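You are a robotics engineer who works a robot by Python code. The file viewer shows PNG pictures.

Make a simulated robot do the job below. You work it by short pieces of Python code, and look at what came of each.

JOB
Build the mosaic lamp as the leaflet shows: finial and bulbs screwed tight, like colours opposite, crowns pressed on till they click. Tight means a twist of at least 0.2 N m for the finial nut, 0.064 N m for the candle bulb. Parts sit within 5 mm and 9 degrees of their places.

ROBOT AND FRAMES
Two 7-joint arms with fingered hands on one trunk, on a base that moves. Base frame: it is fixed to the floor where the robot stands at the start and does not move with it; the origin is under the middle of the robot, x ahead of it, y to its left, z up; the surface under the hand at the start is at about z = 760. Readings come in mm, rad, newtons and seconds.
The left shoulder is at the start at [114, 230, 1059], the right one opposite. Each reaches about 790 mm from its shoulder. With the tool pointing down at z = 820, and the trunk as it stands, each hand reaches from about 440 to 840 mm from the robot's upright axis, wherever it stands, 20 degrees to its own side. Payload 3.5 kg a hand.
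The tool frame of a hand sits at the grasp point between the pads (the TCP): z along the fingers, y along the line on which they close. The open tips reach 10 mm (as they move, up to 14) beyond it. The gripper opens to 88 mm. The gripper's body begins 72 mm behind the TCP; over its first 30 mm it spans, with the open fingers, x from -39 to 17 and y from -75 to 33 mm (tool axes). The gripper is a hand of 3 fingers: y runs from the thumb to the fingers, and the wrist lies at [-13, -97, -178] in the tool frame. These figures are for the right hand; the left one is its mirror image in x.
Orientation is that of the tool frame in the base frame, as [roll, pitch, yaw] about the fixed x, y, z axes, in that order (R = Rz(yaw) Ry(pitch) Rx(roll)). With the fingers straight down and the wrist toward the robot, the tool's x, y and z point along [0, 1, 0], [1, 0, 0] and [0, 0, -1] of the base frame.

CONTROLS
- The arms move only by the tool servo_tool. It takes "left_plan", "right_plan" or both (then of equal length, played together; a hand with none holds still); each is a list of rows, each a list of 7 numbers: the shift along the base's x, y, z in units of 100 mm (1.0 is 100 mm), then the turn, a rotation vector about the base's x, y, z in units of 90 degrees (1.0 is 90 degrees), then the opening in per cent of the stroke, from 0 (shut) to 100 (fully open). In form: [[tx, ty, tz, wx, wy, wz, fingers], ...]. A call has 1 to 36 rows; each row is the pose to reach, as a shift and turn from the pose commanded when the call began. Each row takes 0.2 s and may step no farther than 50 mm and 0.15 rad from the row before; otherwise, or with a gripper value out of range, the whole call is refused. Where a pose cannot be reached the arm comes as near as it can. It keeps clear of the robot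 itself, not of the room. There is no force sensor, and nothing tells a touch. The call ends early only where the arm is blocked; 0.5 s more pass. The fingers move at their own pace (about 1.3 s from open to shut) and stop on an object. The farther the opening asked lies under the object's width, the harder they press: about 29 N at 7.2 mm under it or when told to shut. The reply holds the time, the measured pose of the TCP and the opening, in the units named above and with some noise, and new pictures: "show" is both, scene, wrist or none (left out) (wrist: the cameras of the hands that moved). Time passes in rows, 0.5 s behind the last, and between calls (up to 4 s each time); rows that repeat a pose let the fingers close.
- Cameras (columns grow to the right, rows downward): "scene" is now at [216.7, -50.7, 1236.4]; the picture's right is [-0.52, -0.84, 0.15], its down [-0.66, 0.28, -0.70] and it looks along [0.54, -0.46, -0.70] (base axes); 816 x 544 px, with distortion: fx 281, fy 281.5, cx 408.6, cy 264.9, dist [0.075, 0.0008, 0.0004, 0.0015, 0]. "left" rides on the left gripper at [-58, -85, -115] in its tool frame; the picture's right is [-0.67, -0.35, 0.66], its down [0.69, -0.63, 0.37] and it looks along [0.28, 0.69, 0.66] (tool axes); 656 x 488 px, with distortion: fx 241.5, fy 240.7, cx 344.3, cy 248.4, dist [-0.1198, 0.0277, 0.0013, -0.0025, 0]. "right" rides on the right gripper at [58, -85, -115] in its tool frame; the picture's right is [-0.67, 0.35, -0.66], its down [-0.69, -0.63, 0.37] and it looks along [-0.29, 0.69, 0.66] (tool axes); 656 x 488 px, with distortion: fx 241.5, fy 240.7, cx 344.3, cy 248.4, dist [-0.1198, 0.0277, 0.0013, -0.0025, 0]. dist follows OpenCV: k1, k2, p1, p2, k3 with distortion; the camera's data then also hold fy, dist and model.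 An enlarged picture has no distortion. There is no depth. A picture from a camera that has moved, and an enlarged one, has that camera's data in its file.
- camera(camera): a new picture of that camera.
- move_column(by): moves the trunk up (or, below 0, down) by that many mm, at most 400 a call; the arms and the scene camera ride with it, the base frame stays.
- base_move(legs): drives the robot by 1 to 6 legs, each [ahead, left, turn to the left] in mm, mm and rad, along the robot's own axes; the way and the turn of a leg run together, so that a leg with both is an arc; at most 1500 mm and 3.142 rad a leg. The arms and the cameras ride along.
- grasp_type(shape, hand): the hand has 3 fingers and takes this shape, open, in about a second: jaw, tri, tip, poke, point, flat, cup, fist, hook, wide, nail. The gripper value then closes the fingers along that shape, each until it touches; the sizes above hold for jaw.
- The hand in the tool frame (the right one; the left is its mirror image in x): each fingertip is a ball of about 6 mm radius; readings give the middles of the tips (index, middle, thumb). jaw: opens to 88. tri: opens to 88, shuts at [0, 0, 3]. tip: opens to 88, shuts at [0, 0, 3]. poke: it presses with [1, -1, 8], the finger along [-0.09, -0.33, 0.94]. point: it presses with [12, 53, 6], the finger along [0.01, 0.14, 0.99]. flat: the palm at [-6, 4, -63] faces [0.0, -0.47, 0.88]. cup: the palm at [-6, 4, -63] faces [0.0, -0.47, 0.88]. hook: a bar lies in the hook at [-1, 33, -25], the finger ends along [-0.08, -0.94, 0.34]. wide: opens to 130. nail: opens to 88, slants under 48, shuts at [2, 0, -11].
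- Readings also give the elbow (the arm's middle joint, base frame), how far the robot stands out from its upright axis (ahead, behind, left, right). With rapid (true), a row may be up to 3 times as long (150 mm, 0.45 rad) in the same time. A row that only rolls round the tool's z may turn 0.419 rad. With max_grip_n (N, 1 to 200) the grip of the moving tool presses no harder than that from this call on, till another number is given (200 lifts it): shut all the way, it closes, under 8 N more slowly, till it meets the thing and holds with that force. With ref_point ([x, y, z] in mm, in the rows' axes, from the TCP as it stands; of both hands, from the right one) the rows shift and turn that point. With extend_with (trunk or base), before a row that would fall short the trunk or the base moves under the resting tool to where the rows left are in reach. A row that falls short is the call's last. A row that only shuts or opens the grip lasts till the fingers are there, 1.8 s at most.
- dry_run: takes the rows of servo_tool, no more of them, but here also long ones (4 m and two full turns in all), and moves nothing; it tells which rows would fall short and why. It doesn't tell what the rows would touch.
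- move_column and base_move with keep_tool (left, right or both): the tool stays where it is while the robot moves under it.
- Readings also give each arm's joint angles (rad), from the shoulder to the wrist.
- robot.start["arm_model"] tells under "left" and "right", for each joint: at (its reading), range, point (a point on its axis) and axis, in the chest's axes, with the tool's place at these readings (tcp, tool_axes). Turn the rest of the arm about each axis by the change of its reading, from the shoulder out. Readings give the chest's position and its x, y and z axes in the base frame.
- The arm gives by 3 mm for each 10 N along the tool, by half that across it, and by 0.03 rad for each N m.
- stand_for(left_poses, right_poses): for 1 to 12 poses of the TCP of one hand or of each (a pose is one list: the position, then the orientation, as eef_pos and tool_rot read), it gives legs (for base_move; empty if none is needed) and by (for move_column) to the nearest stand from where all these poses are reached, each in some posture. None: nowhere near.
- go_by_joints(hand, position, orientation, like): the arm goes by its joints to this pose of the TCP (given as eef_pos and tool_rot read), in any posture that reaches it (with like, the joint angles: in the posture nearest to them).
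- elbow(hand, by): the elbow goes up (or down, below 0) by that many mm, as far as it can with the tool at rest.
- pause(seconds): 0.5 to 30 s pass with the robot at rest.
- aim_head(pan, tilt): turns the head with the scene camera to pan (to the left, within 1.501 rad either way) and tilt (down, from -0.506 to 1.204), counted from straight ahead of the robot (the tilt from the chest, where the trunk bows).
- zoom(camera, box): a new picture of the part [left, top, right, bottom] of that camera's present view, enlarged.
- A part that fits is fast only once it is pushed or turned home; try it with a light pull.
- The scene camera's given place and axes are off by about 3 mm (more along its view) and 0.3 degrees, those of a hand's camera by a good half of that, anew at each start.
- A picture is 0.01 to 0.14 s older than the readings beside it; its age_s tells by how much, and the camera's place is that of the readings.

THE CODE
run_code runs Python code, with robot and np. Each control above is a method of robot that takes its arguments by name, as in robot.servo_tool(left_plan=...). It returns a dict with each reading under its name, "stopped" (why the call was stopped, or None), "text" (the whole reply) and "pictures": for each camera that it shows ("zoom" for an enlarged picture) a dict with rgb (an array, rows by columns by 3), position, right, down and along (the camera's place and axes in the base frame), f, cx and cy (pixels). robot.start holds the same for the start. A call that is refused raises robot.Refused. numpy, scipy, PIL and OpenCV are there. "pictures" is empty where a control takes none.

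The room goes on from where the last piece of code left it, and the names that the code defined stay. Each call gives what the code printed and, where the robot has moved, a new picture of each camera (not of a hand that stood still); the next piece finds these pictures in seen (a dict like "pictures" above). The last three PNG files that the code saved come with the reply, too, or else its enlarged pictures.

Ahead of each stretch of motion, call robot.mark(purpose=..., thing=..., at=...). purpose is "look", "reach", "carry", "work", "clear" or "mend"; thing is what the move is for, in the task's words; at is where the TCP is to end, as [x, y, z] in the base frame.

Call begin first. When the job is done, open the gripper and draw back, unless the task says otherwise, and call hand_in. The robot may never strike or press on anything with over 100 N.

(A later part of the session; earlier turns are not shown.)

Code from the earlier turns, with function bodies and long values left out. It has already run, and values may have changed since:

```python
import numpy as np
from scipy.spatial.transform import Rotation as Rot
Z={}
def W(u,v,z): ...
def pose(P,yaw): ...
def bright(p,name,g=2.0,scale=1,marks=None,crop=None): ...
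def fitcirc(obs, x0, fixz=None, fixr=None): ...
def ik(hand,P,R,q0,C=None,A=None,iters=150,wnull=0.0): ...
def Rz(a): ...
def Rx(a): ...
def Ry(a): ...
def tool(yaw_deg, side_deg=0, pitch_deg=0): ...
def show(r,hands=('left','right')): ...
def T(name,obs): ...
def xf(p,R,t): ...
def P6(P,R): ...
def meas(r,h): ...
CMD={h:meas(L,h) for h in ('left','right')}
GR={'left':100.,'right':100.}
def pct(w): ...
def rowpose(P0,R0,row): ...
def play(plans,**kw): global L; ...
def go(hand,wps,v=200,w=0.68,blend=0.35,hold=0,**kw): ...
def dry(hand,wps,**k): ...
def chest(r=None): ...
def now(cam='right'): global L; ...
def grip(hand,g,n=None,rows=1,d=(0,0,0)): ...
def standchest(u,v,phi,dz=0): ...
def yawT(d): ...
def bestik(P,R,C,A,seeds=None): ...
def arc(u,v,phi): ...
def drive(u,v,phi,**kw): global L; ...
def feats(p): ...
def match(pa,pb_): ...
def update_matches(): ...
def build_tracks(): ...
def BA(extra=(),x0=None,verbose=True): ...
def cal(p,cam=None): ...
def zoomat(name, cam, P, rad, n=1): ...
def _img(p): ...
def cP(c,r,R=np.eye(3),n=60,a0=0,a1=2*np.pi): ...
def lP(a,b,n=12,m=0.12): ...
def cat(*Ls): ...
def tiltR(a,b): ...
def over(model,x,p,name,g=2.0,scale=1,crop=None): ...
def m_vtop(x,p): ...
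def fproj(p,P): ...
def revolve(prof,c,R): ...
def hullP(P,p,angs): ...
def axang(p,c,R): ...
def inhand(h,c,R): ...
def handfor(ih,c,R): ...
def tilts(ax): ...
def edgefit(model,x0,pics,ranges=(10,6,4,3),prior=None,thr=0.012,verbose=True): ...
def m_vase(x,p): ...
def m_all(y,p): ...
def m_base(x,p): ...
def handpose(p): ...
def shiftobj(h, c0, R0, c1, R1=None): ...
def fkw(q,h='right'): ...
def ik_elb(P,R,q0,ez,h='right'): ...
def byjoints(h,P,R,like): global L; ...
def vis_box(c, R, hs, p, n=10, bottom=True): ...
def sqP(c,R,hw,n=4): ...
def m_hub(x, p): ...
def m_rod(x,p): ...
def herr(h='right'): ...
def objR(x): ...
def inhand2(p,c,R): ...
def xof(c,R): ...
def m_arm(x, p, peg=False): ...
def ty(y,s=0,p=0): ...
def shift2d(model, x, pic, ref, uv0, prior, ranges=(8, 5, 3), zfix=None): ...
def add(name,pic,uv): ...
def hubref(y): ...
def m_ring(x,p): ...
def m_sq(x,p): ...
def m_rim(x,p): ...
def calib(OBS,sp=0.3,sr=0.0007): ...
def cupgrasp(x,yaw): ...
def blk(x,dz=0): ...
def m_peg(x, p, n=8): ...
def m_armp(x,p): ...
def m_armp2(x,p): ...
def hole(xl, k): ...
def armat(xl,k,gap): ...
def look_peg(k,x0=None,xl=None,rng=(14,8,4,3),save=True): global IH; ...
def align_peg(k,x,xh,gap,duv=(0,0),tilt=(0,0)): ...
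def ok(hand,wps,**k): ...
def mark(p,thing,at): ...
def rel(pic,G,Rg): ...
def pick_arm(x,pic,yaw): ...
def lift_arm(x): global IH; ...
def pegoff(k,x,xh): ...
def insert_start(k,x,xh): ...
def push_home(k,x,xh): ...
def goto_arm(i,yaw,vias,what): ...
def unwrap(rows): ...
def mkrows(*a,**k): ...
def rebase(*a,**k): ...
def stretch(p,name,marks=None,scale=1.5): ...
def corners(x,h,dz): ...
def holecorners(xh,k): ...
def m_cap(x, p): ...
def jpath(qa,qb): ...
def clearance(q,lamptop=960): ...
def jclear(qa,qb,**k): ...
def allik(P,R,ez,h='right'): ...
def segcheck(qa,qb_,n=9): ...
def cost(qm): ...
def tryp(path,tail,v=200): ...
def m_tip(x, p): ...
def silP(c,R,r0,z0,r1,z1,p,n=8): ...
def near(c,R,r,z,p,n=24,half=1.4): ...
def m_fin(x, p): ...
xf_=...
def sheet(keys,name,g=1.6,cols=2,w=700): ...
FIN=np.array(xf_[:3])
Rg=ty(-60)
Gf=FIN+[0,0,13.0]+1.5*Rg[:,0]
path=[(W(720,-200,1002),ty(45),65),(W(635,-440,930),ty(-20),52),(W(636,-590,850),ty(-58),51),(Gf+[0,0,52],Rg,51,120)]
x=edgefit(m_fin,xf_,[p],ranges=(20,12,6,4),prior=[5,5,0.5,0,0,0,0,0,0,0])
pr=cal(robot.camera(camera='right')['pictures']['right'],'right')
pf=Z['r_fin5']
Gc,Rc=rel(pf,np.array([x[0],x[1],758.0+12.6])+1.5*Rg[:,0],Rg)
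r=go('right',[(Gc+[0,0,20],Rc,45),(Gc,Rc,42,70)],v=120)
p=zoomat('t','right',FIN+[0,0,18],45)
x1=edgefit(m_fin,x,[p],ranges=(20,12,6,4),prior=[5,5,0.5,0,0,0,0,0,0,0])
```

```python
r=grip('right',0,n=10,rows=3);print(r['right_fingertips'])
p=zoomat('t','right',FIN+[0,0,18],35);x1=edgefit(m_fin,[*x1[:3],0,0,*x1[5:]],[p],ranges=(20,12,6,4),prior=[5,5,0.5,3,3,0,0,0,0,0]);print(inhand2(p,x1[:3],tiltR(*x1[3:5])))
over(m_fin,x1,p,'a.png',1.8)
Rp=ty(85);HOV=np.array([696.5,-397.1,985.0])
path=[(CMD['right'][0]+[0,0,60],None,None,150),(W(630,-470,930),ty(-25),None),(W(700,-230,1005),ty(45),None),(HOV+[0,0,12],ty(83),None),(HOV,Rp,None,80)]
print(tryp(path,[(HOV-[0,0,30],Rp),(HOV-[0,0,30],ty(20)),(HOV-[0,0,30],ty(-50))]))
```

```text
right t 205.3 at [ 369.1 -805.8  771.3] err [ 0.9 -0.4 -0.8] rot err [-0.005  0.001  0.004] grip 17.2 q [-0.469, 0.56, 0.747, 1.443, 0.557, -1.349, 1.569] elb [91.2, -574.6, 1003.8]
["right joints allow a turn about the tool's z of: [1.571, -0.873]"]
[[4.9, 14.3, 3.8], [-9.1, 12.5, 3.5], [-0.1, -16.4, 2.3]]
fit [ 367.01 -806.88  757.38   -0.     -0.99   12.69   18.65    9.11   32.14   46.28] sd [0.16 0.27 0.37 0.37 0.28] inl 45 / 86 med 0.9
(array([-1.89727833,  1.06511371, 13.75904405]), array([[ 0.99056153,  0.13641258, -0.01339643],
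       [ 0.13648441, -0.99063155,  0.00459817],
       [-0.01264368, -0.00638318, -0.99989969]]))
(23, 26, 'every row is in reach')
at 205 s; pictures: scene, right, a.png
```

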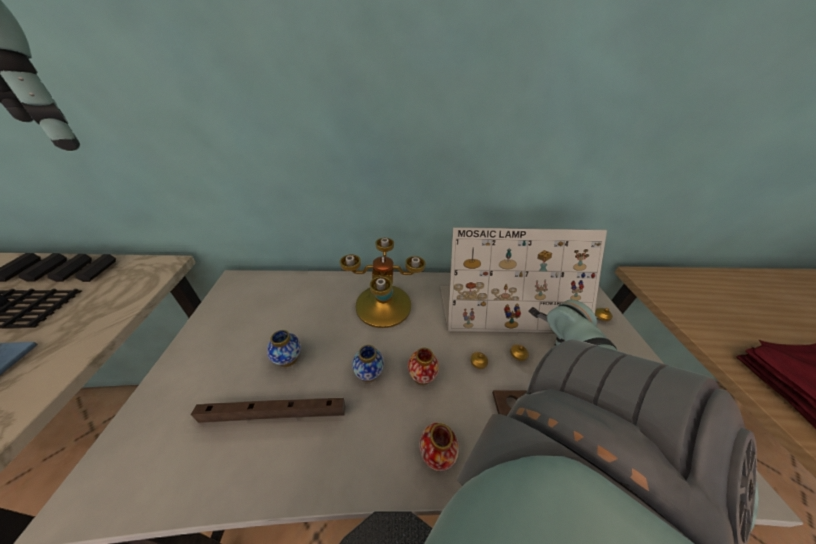

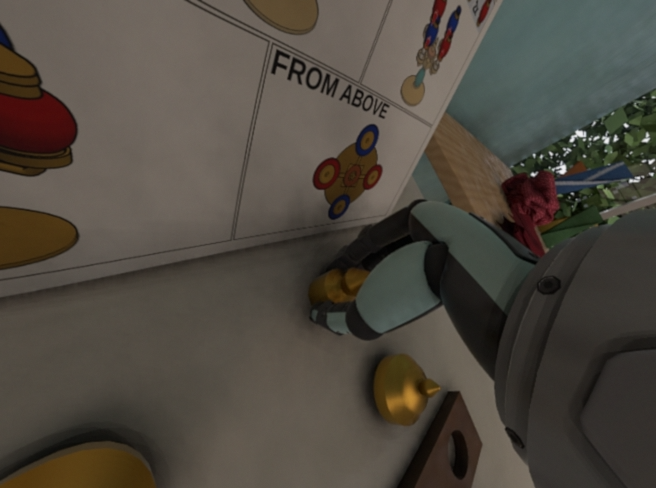

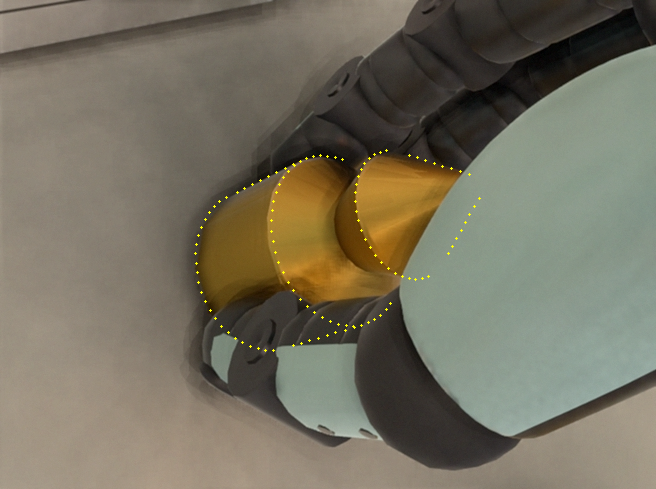

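```python
IHf=inhand2(p,x1[:3],tiltR(*x1[3:5]))
HOV=np.array([696.5,-397.4,982.0])-Rp@np.array([IHf[0][0],IHf[0][1],0])
path[-2]=(HOV+[0,0,14],ty(83),None);path[-1]=(HOV,Rp,None,80)
mark('carry','finial',HOV-[0,0,14])
r=go('right',path,v=220);print(r['right_fingertips'])
p=zoomat('rf1','right',[696.5,-397.4,968],42);s=zoomat('sf1','scene',[696.5,-397.4,968],40)
P_,R_=handpose(p);c0=P_+R_@IHf[0];xg=[*c0,0,0,*xf_[5:]]
x2=edgefit(m_fin,xg,[p],ranges=(16,10,6,4),prior=[3,3,2,4,4,0,0,0,0,0]);print(inhand2(p,x2[:3],tiltR(*x2[3:5]))[0])
over(m_fin,x2,p,'a.png',1.8,1.5);over(m_fin,x2,s,'b.png',1.8,1.3)
```

```text
right t 210.3 at [ 695.6 -398.2  980.4] err [ 1.3 -0.7 -1.6] rot err [-0.003 -0.002  0.004] grip 17.0 q [0.574, 1.038, 0.005, 1.157, 1.927, -1.676, -0.347] elb [379.9, -530.8, 1107.6]
["right joints allow a turn about the tool's z of: [2.443, -0.698]"]
[[4.4, 13.5, 2.5], [-9.1, 12.5, 3.5], [-0.1, -16.4, 2.3]]
fit [ 694.95 -398.47  967.57   -0.5     1.99   12.69   18.65    9.11   32.14   46.28] sd [0.33 0.21 0.54 0.35 0.38] inl 59 / 93 med 0.68
[-1.58762017  0.89246724 14.1117308 ]
at 210 s; pictures: scene, right, a.png, b.png
```

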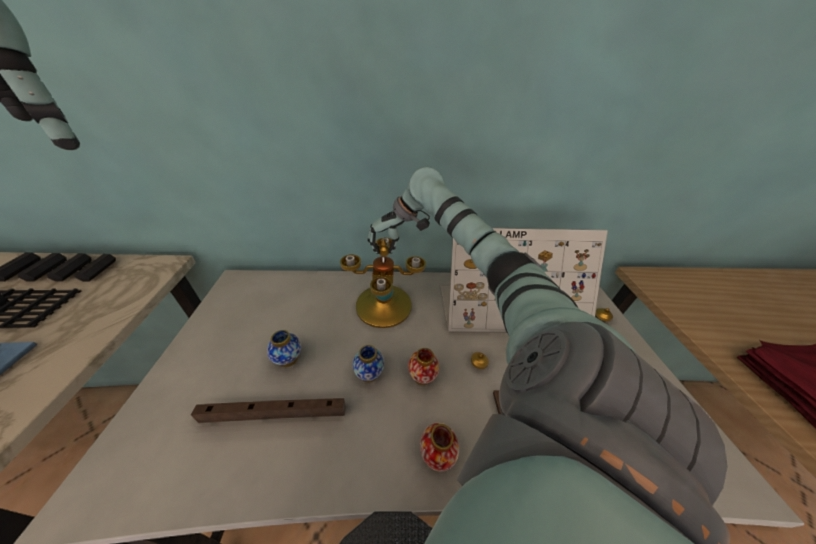

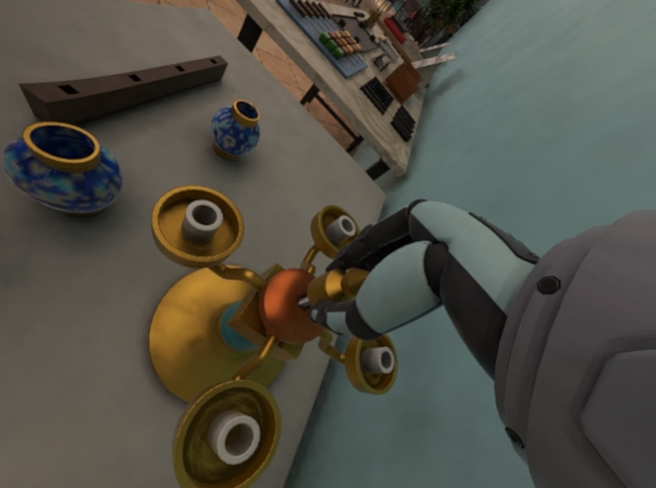

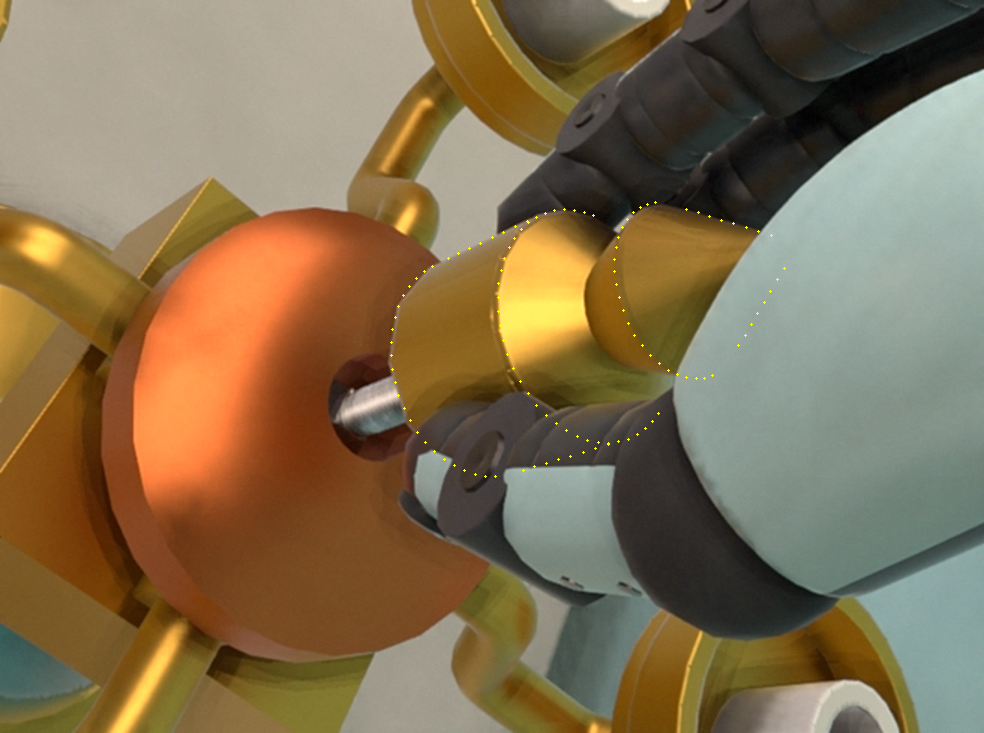

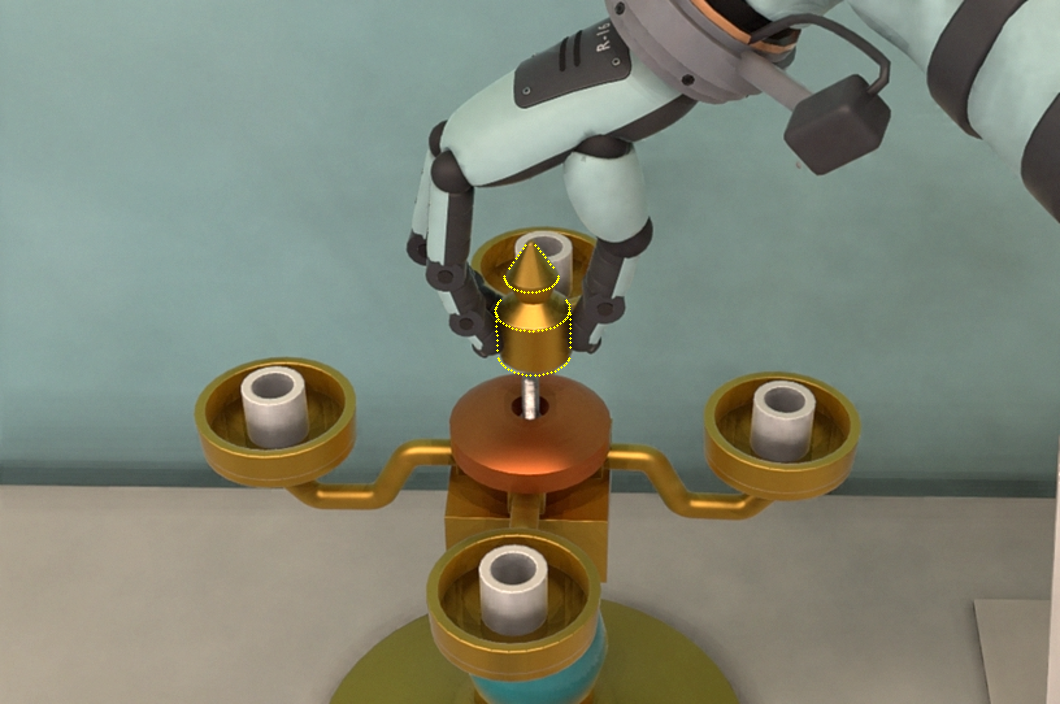

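```python
x2=edgefit(m_fin,x2,[p,s],ranges=(8,6,4),prior=[3,3,2,4,4,0,0,0,0,0])
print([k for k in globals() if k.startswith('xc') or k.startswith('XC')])
def m_stud(x,p): return silP(np.array([x[0],x[1],0.]),np.eye(3),x[2],937.5,x[2],946,p,14)
def m_stud2(x,p): return silP(np.array([x[0],x[1],0.]),np.eye(3),x[2],940,x[2],952,p,14) if p['cam']=='scene' else m_stud(x,p)
xs=edgefit(m_stud2,[696.5,-397.4,2.8],[p,s],ranges=(10,6,4),prior=[3,3,0.5])
def m_captop(x,p):
    c=np.array([x[0],x[1],x[2]]);return cat(near(c,np.eye(3),x[3],0,p,40,1.5),near(c,np.eye(3),x[3],x[4],p,40,1.5),near(c,np.eye(3),x[6],x[5],p,20,1.5))
xc=edgefit(m_captop,[696.5,-397.1,925,28.9,6,17.5,6.5],[p,s],ranges=(16,10,6,4),prior=[3,3,3,1,3,3,1])
for q,n,sc in ((p,'a.png',1.5),(s,'b.png',1.3)):
    bright(q,n,1.8,sc,marks=[(m_fin(x2,q)[0],'yellow'),(m_stud2(xs,q)[0],'lime'),(m_captop(xc,q)[0],'cyan')])
```

```text
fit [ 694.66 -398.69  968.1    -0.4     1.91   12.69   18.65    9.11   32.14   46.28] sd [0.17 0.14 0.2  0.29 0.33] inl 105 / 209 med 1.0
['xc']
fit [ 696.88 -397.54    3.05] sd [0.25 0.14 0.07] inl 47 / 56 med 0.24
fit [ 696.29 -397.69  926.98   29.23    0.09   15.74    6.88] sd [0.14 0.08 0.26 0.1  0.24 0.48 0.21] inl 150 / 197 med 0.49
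at 210 s; pictures: a.png, b.png
```

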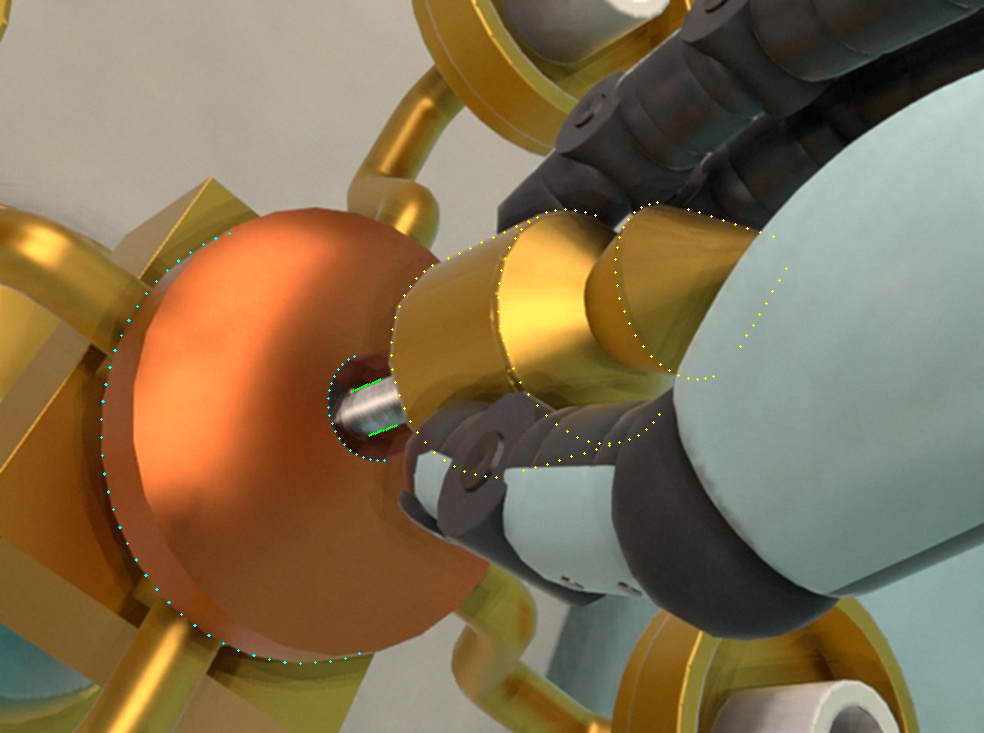

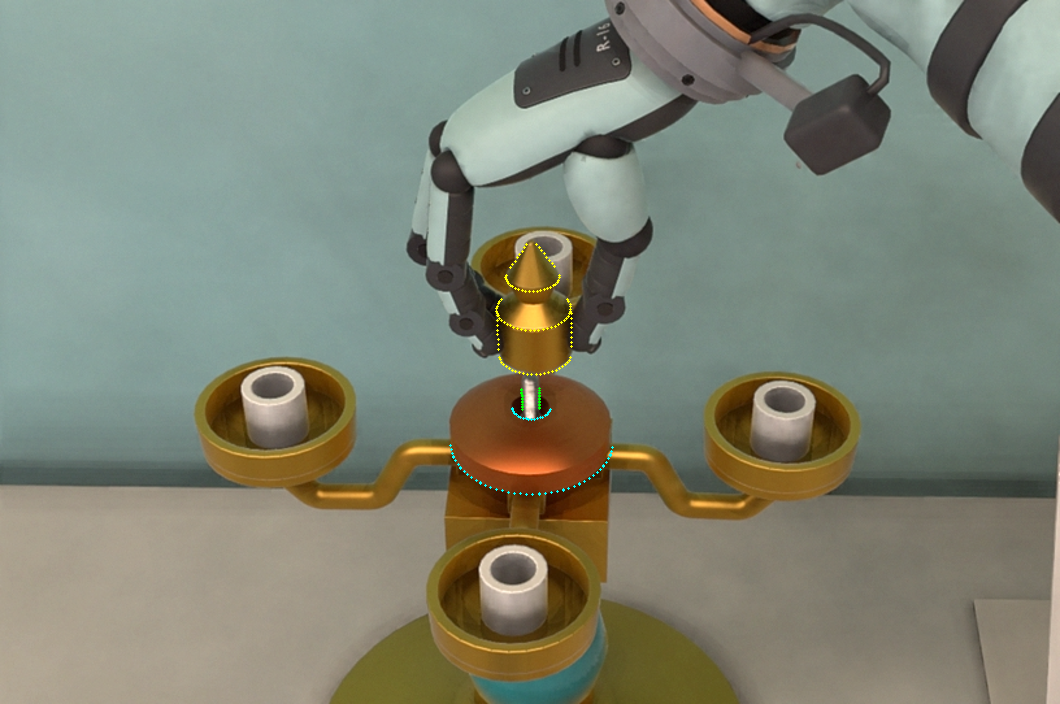

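```python
ST=np.array([696.8,-397.55,0])
P1,R1=shiftobj('right',x2[:3],tiltR(*x2[3:5]),ST+[0,0,961]);P2=P1-[0,0,7.5]
r=go('right',[(P1,R1,None,40),(P2,R1,None,15)],blend=0.2)
def finlook(xg,tag='',g=1.8):
    p=zoomat('rf','right',ST+[0,0,960],42);s=zoomat('sf','scene',ST+[0,0,960],40)
    x=edgefit(m_fin,xg,[p,s],ranges=(12,8,6,4),prior=[2,2,3,3,3,0,0,0,0,0]);print('in hand',inhand2(p,x[:3],tiltR(*x[3:5]))[0].round(2))
    over(m_fin,x,p,'a.png',g,1.3);over(m_fin,x,s,'b.png',g,1.3);return x
x3=finlook([*(ST+[0,0,954]),0,0,*xf_[5:]])
```

```text
right t 211.5 at [ 695.9 -396.4  967. ] err [-0.1  0.  -0.4] rot err [-0.002 -0.001  0.002] grip 17.0 q [0.536, 1.012, 0.026, 1.173, 1.887, -1.616, -0.398] elb [371.1, -528.1, 1096.3]
["right joints allow a turn about the tool's z of: [3.142, -0.698]"]
fit [ 696.95 -397.43  954.15   -0.17    0.27   12.69   18.65    9.11   32.14   46.28] sd [0.19 0.15 0.18 0.3  0.35] inl 124 / 209 med 0.77
in hand [-1.2   0.24 13.63]
at 212 s; pictures: scene, right, a.png, b.png
```

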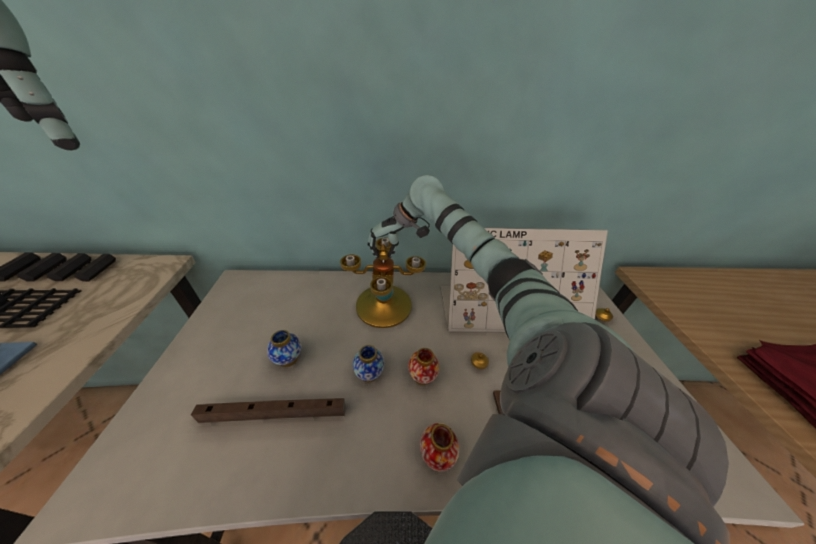

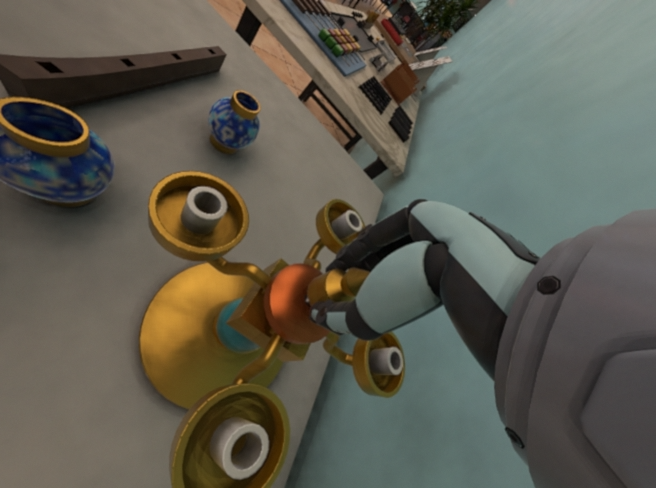

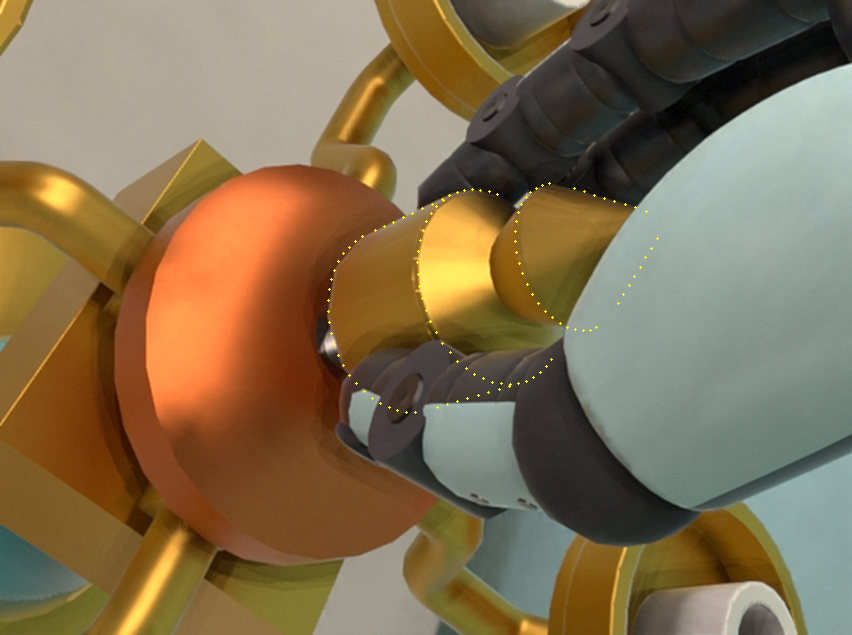

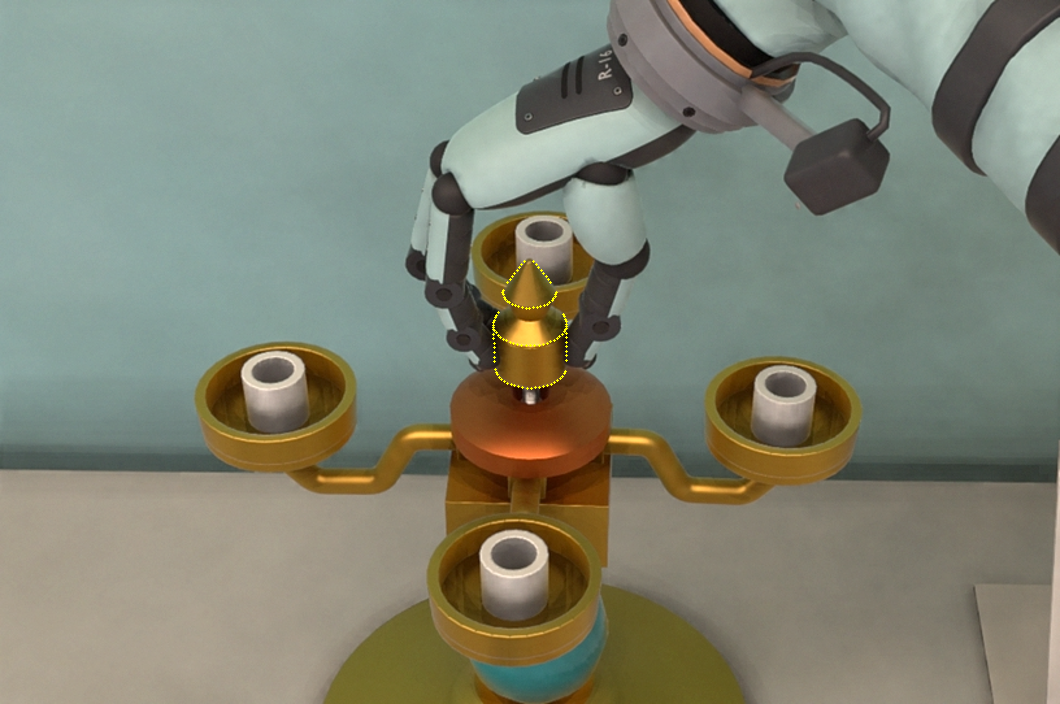

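```python
r=go('right',[(CMD['right'][0]-[0,0,4.0],None,None,12)],blend=0.1)
x4=finlook([*(ST+[0,0,951.5]),0,0,*xf_[5:]])
```

```text
right t 212.4 at [ 695.8 -395.9  963.6] err [-0.2  0.5  0.2] rot err [-0.002 -0.001  0.002] grip 17.0 q [0.534, 1.007, 0.026, 1.168, 1.881, -1.611, -0.407] elb [373.9, -527.7, 1096.2]
["right joints allow a turn about the tool's z of: [3.142, -0.698]"]
fit [ 695.79 -397.4   951.5    -0.02   -0.05   12.69   18.65    9.11   32.14   46.28] sd [0.18 0.14 0.19 0.3  0.33] inl 134 / 210 med 0.7
in hand [-0.85 -0.45 12.39]
at 212 s; pictures: scene, right, a.png, b.png
```

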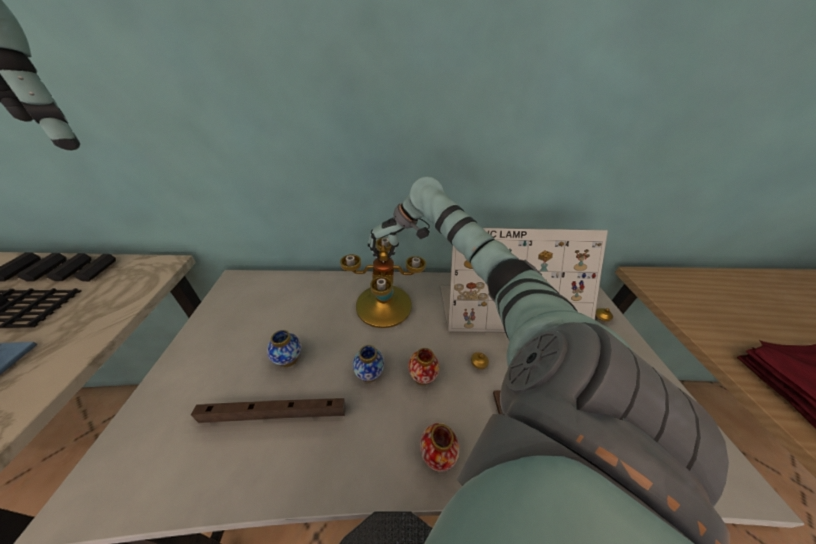

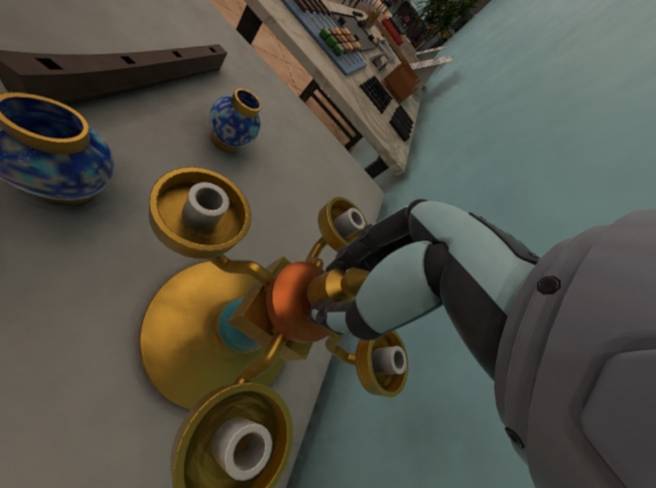

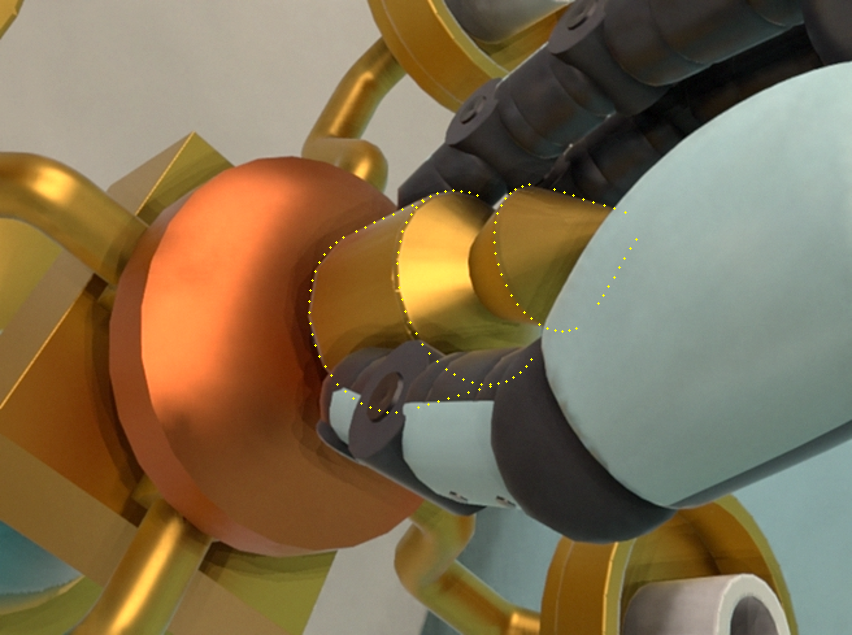

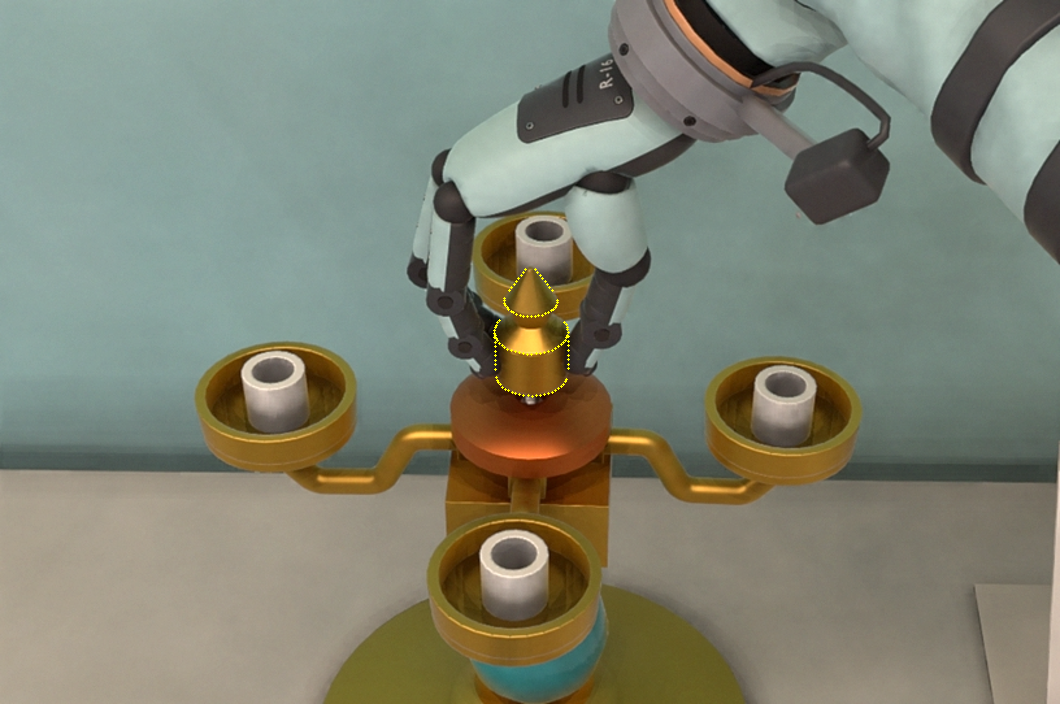

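```python
def turnrows(C,ang,dz=0,step=0.14,g=None,ease=True,ax=(0,0,1.)):
    P0,R0=CMD['right'];ax=np.array(ax,float);ax/=np.linalg.norm(ax);a=np.radians(ang);n=int(np.ceil(abs(a)/step))+(1 if ease else 0)
    wv=np.ones(n)
    if ease and n>2: wv[0]=wv[-1]=0.5
    f=np.cumsum(wv)/wv.sum();rows=[];C=np.array(C,float)
    for t in f:
        Rr=Rot.from_rotvec(ax*a*t).as_matrix();d=C+Rr@(P0-C)-P0+ax*dz*t
        rows.append([*(d/100),*(ax*a*t/(np.pi/2)),GR['right'] if g is None else g])
    return [[float(v) for v in r] for r in rows]
ST=np.array([696.7,-397.5,0])
rows=turnrows(ST+[0,0,960],-140,-1.0)
t=robot.dry_run(right_plan=rows)['text'];print(t)
if 'every row is in reach' in t:
    mark('work','finial',CMD['right'][0]-[0,0,1])
    r=play({'right':rows});print(r['right_fingertips'])
    x5=finlook([*(ST+[0,0,950.5]),0,0,*xf_[5:]])
```

```text
every row is in reach
right fingertips at the last pose, as now bent (base frame): [[706.0, -411.0, 958.0], [692.0, -413.0, 960.0], [694.0, -381.0, 960.0]]
right t 216.7 at [ 696.6 -398.2  961.8] err [-1.3 -0.3 -0.6] rot err [-0.001  0.003  0.003] grip 16.7 q [0.784, 0.555, 0.087, 1.197, 0.834, -2.649, 2.513] elb [406.7, -388.6, 1052.8]
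["right joints allow a turn about the tool's z of: [0.698, -2.967]"]
[[4.3, 14.5, 3.9], [-9.1, 12.5, 3.5], [-0.1, -16.4, 2.3]]
fit [ 697.4  -397.52  947.53    0.95    4.27   12.69   18.65    9.11   32.14   46.28] sd [0.15 0.26 0.28 0.42 0.35] inl 56 / 105 med 0.94
in hand [-1.93  0.47 14.7 ]
at 217 s; pictures: scene, right, a.png, b.png
```

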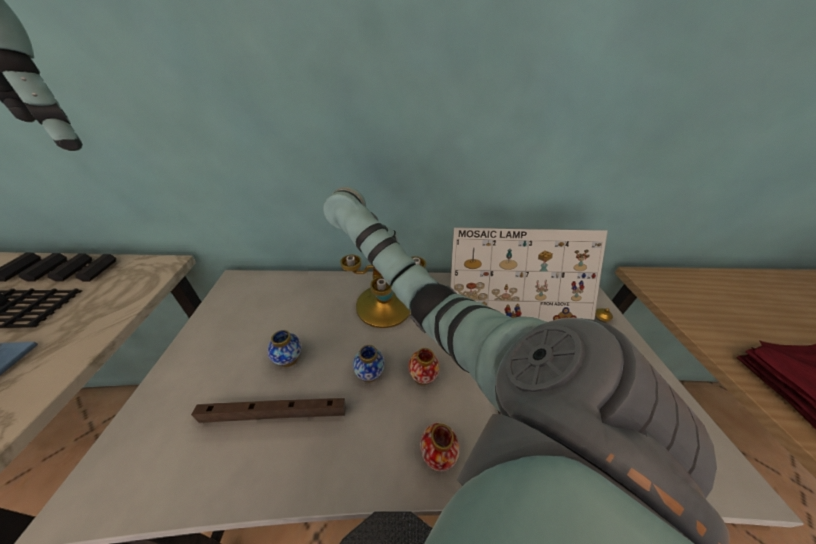

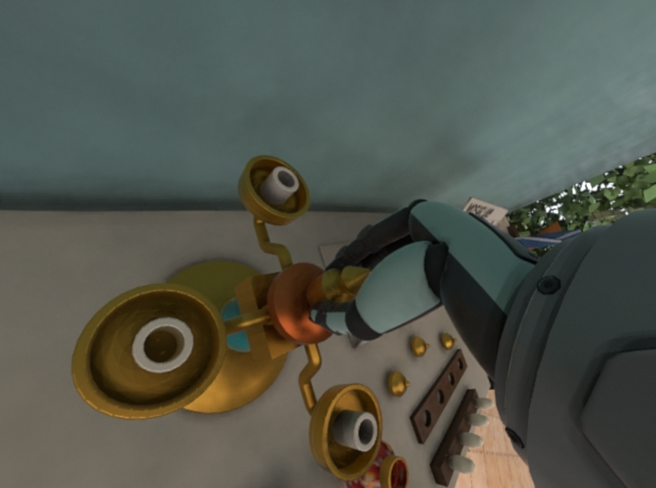

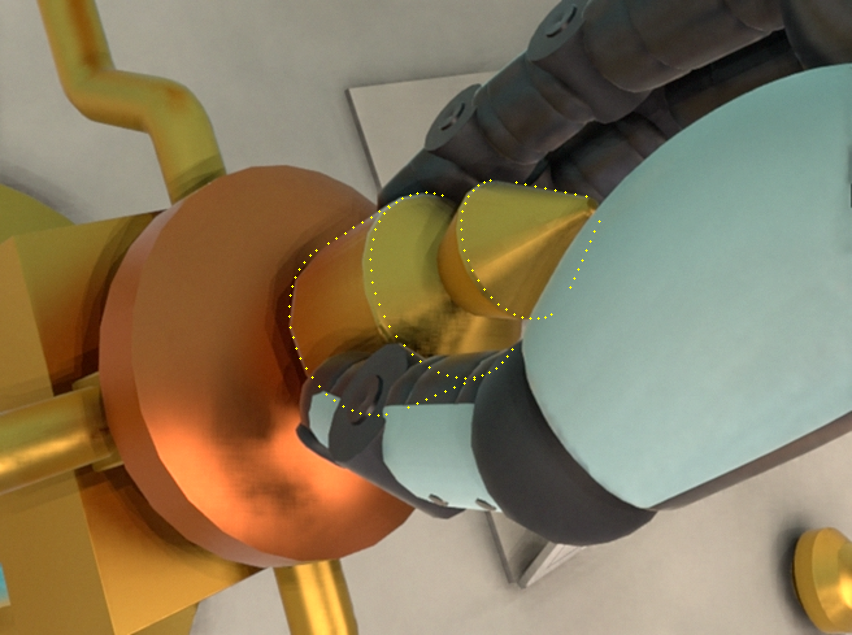

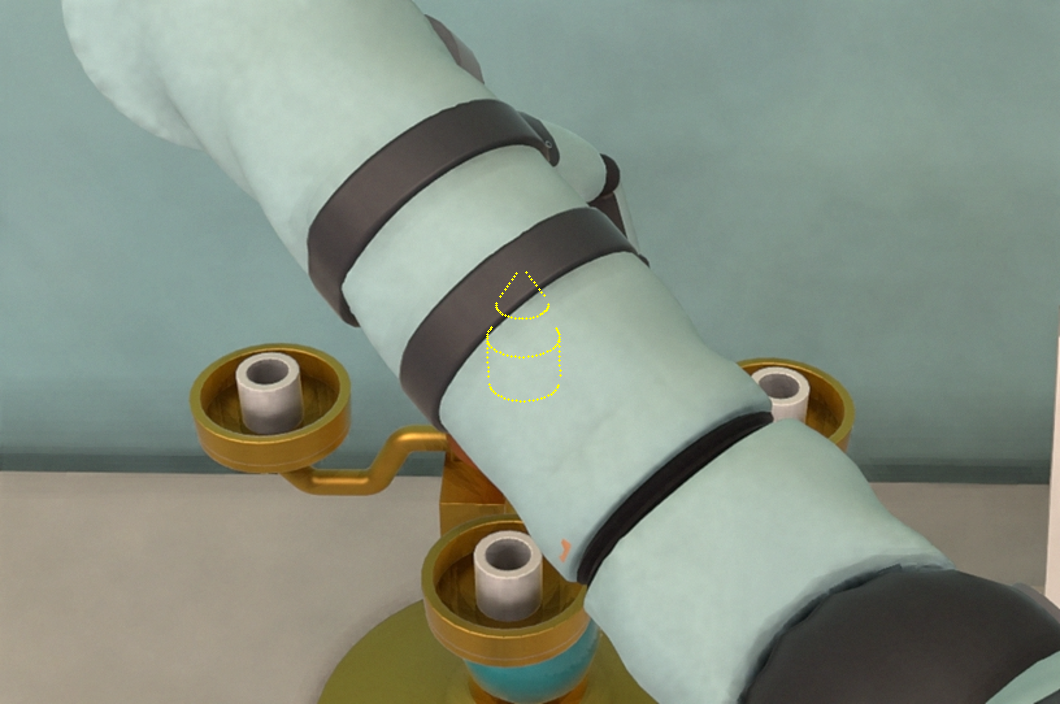

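```python
p=Z['rf']
xcc=edgefit(lambda x,p:cat(near(np.array(x[:3]),np.eye(3),29.1,0,p,40,1.5),near(np.array(x[:3]),np.eye(3),29.1,x[3],p,40,1.3)),[696.3,-397.6,927,5],[p],ranges=(16,10,6,4),prior=[3,3,0.7,2])
xa=edgefit(m_fin,[696.8,-397.5,949,0,0,*xf_[5:]],[p],ranges=(16,10,6,4),prior=[3,3,3,6,6,0,0,0,0,0])
xb=edgefit(m_fin,[696.8,-397.5,949,0,0,*xf_[5:]],[p],ranges=(16,10,6,4),prior=[3,3,3,0,0,0,0,0,0,0])
bright(p,'a.png',2.2,2.4,marks=[(m_fin(xa,p)[0],'yellow'),(m_fin(xb,p)[0],'cyan')],crop=(180,100,520,360))
bright(p,'b.png',2.2,2.4,crop=(180,100,520,360))
print(tilts(-handpose(p)[1][:,2]))
```

```text
fit [ 697.26 -396.21  926.81    8.96] sd [0.12 0.23 0.49 0.22] inl 76 / 80 med 0.27
fit [ 697.24 -397.68  947.36   -0.19    5.32   12.69   18.65    9.11   32.14   46.28] sd [0.19 0.43 0.6  0.47 0.31] inl 46 / 98 med 1.09
fit [ 699.2  -397.67  947.62    0.      0.     12.69   18.65    9.11   32.14   46.28] sd [0.2  0.48 0.57] inl 22 / 73 med 1.77
[np.float64(-1.4818460800770699), np.float64(1.4961098571196945)]
at 217 s; pictures: a.png, b.png
```

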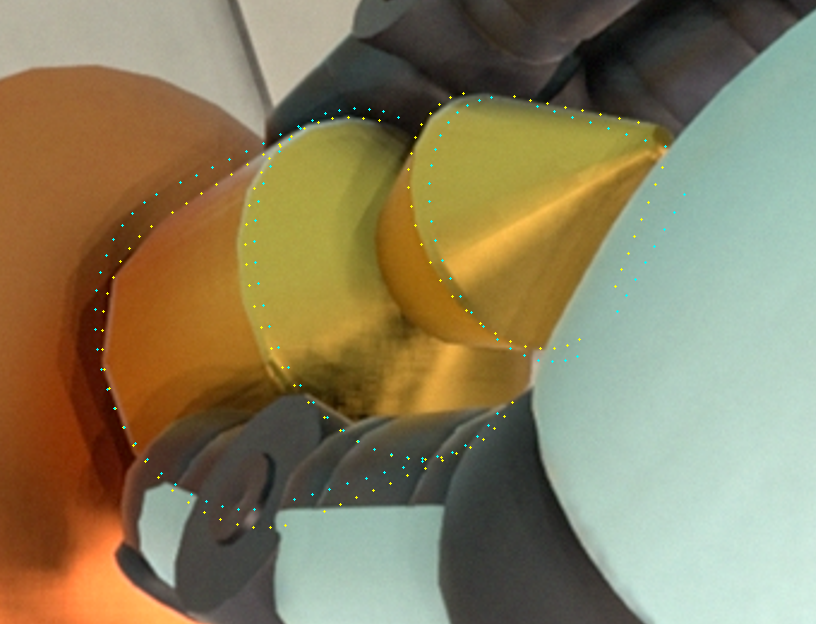

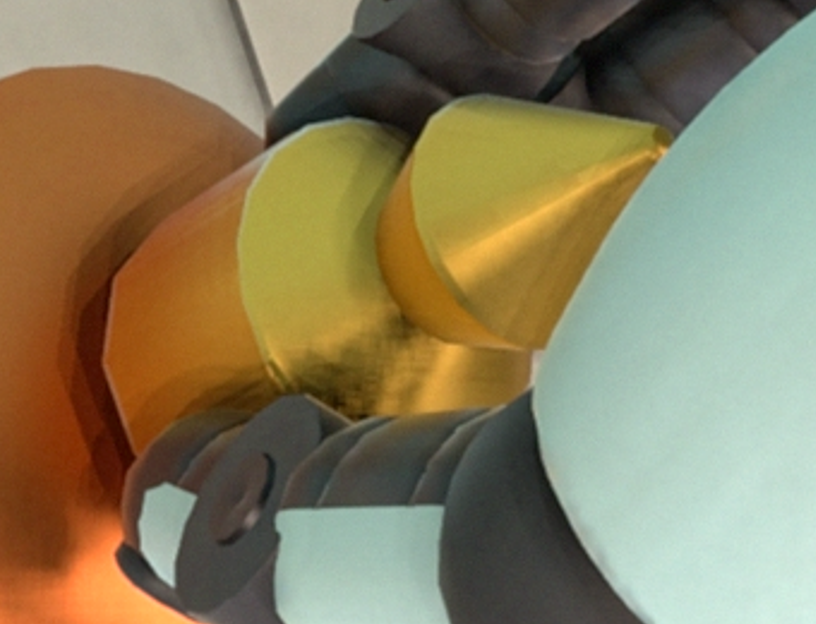

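```python
def rollrows(P,y0,y1,g,step=0.40,dz=0,ease=True,Rt=np.eye(3)):
    # pure rolls about the tool's z, as absolute poses
    a=np.radians(y1-y0);n=int(np.ceil(abs(a)/step))+(1 if ease else 0);wv=np.ones(n)
    if ease and n>2: wv[0]=wv[-1]=0.5
    f=np.cumsum(wv)/wv.sum()
    return [(np.array(P,float)+Rt@np.array([0,0,dz*t]),Rt@ty(y0+(y1-y0)*t),g) for t in f]
def torows(poses,h='right'):
    P0,R0=CMD[h]
    return unwrap([[float(v) for v in (*((np.array(P)-P0)/100),*(Rot.from_matrix(R@R0.T).as_rotvec()/(np.pi/2)),g)] for P,R,g in poses])
def run(poses,check=True,**kw):
    rows=torows(poses)
    if check:
        rr=rows if len(rows)<=36 else [rows[int(round(i))] for i in np.linspace(0,len(rows)-1,36)]
        t=robot.dry_run(right_plan=rr)['text']
        if 'every row is in reach' not in t: print('DRY',t);return None
    return play({'right':rows},**kw)
Pc,Rc=CMD['right'];PA=np.array([696.7,-397.4,961.5])
poses=[(Pc,Rc,44),(Pc,Rc,44),(PA,ty(-52),44)]+rollrows(PA,-52,88,44)
r=run(poses)
x6=finlook([*(ST+[0,0,946.5]),0,0,*xf_[5:]])
```

```text
right t 220.4 at [ 697.9 -396.1  961.9] err [1.2 1.3 0.4] rot err [ 0.002 -0.003  0.007] grip 38.3 q [0.585, 1.007, -0.007, 1.089, 1.934, -1.669, -0.454] elb [381.0, -522.1, 1099.1]
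["right joints allow a turn about the tool's z of: [3.142, -0.524]"]
fit [ 697.01 -397.41  946.15    0.06    0.86   12.69   18.65    9.11   32.14   46.28] sd [0.15 0.12 0.17 0.26 0.31] inl 160 / 216 med 0.51
in hand [-0.57 -0.12 14.74]
at 220 s; pictures: scene, right, a.png, b.png
```

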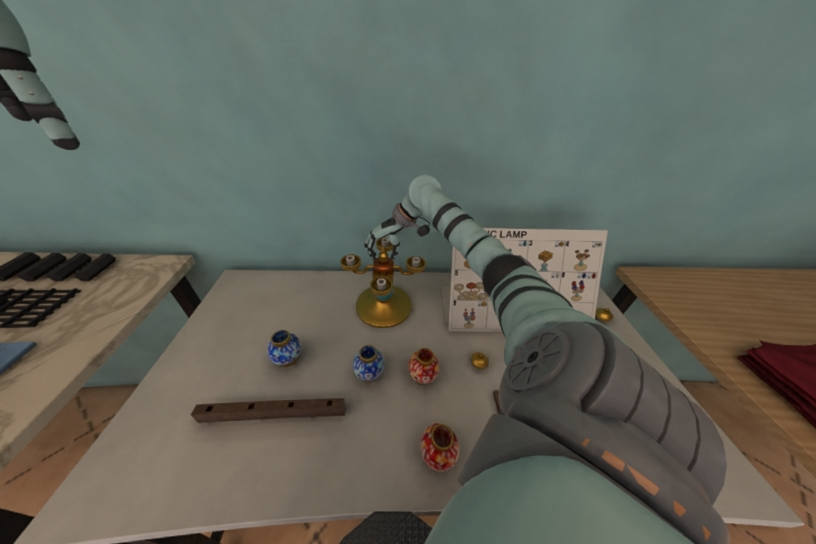

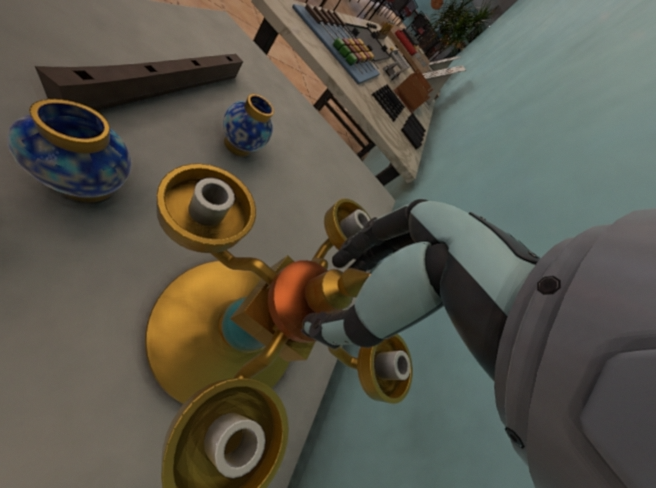

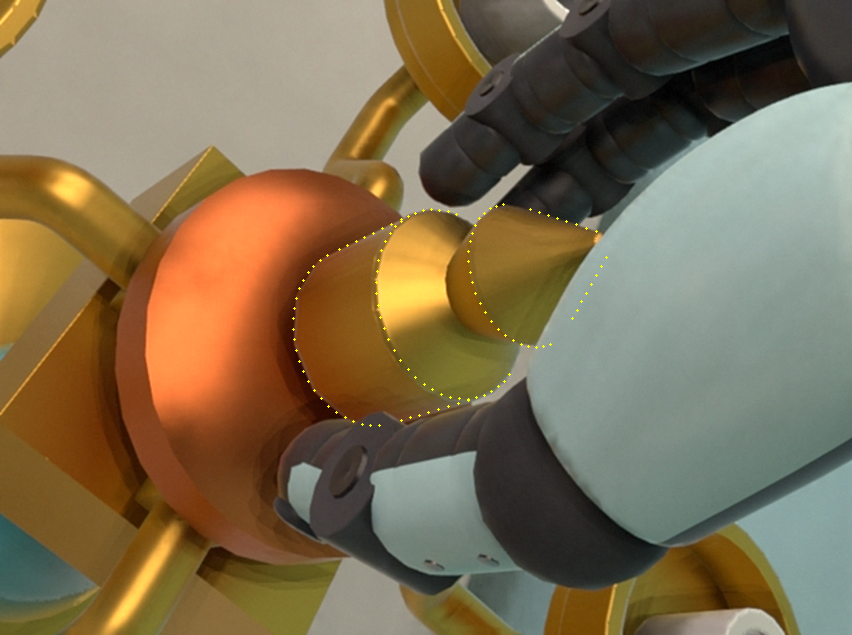

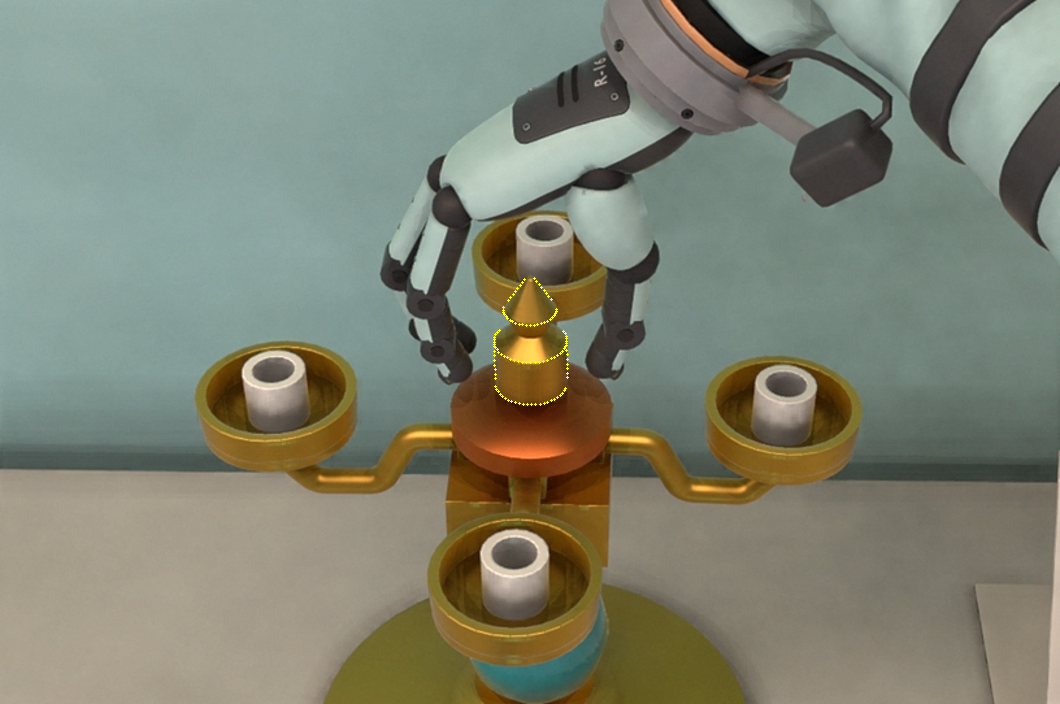

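```python
def stroke(P,y0=88,y1=-57,dz=-1.0,gopen=44,step=0.27,back=True,nclose=4,P_next=None,Rt=np.eye(3)):
    P=np.array(P,float);D=Rt@np.array([0,0,dz])
    poses=[(P,Rt@ty(y0),0)]*(nclose-1)+[(P+D,Rt@ty(y0),0)]+rollrows(P+D,y0,y1,0,step,Rt=Rt)
    if back:
        Pn=P+D if P_next is None else np.array(P_next,float)
        poses+=[(P+D,Rt@ty(y1),0),(P+D,Rt@ty(y1),gopen),(P+D,Rt@ty(y1),gopen),(Pn,Rt@ty(y1),gopen)]+rollrows(Pn,y1,y0,gopen,Rt=Rt)
    return poses
PA=np.array([696.7,-397.4,960.0])
poses=stroke(PA,dz=-1.5);print(len(poses))
r=run(poses,max_grip_n=10)
x7=finlook([*(ST+[0,0,945.5]),0,0,*xf_[5:]])
```

```text
27
right t 227.3 at [ 696.1 -396.8  957.3] err [-0.6  0.6 -1.2] rot err [0.002 0.006 0.004] grip 39.5 q [0.593, 1.023, -0.045, 1.072, 1.957, -1.648, -0.468] elb [384.6, -517.6, 1103.9]
["right joints allow a turn about the tool's z of: [3.142, -0.524]"]
fit [ 695.73 -397.07  946.67    0.52    0.29   12.69   18.65    9.11   32.14   46.28] sd [0.15 0.11 0.17 0.25 0.32] inl 152 / 219 med 0.54
in hand [-0.01 -0.46 11.21]
at 227 s; pictures: scene, a.png, b.png
```

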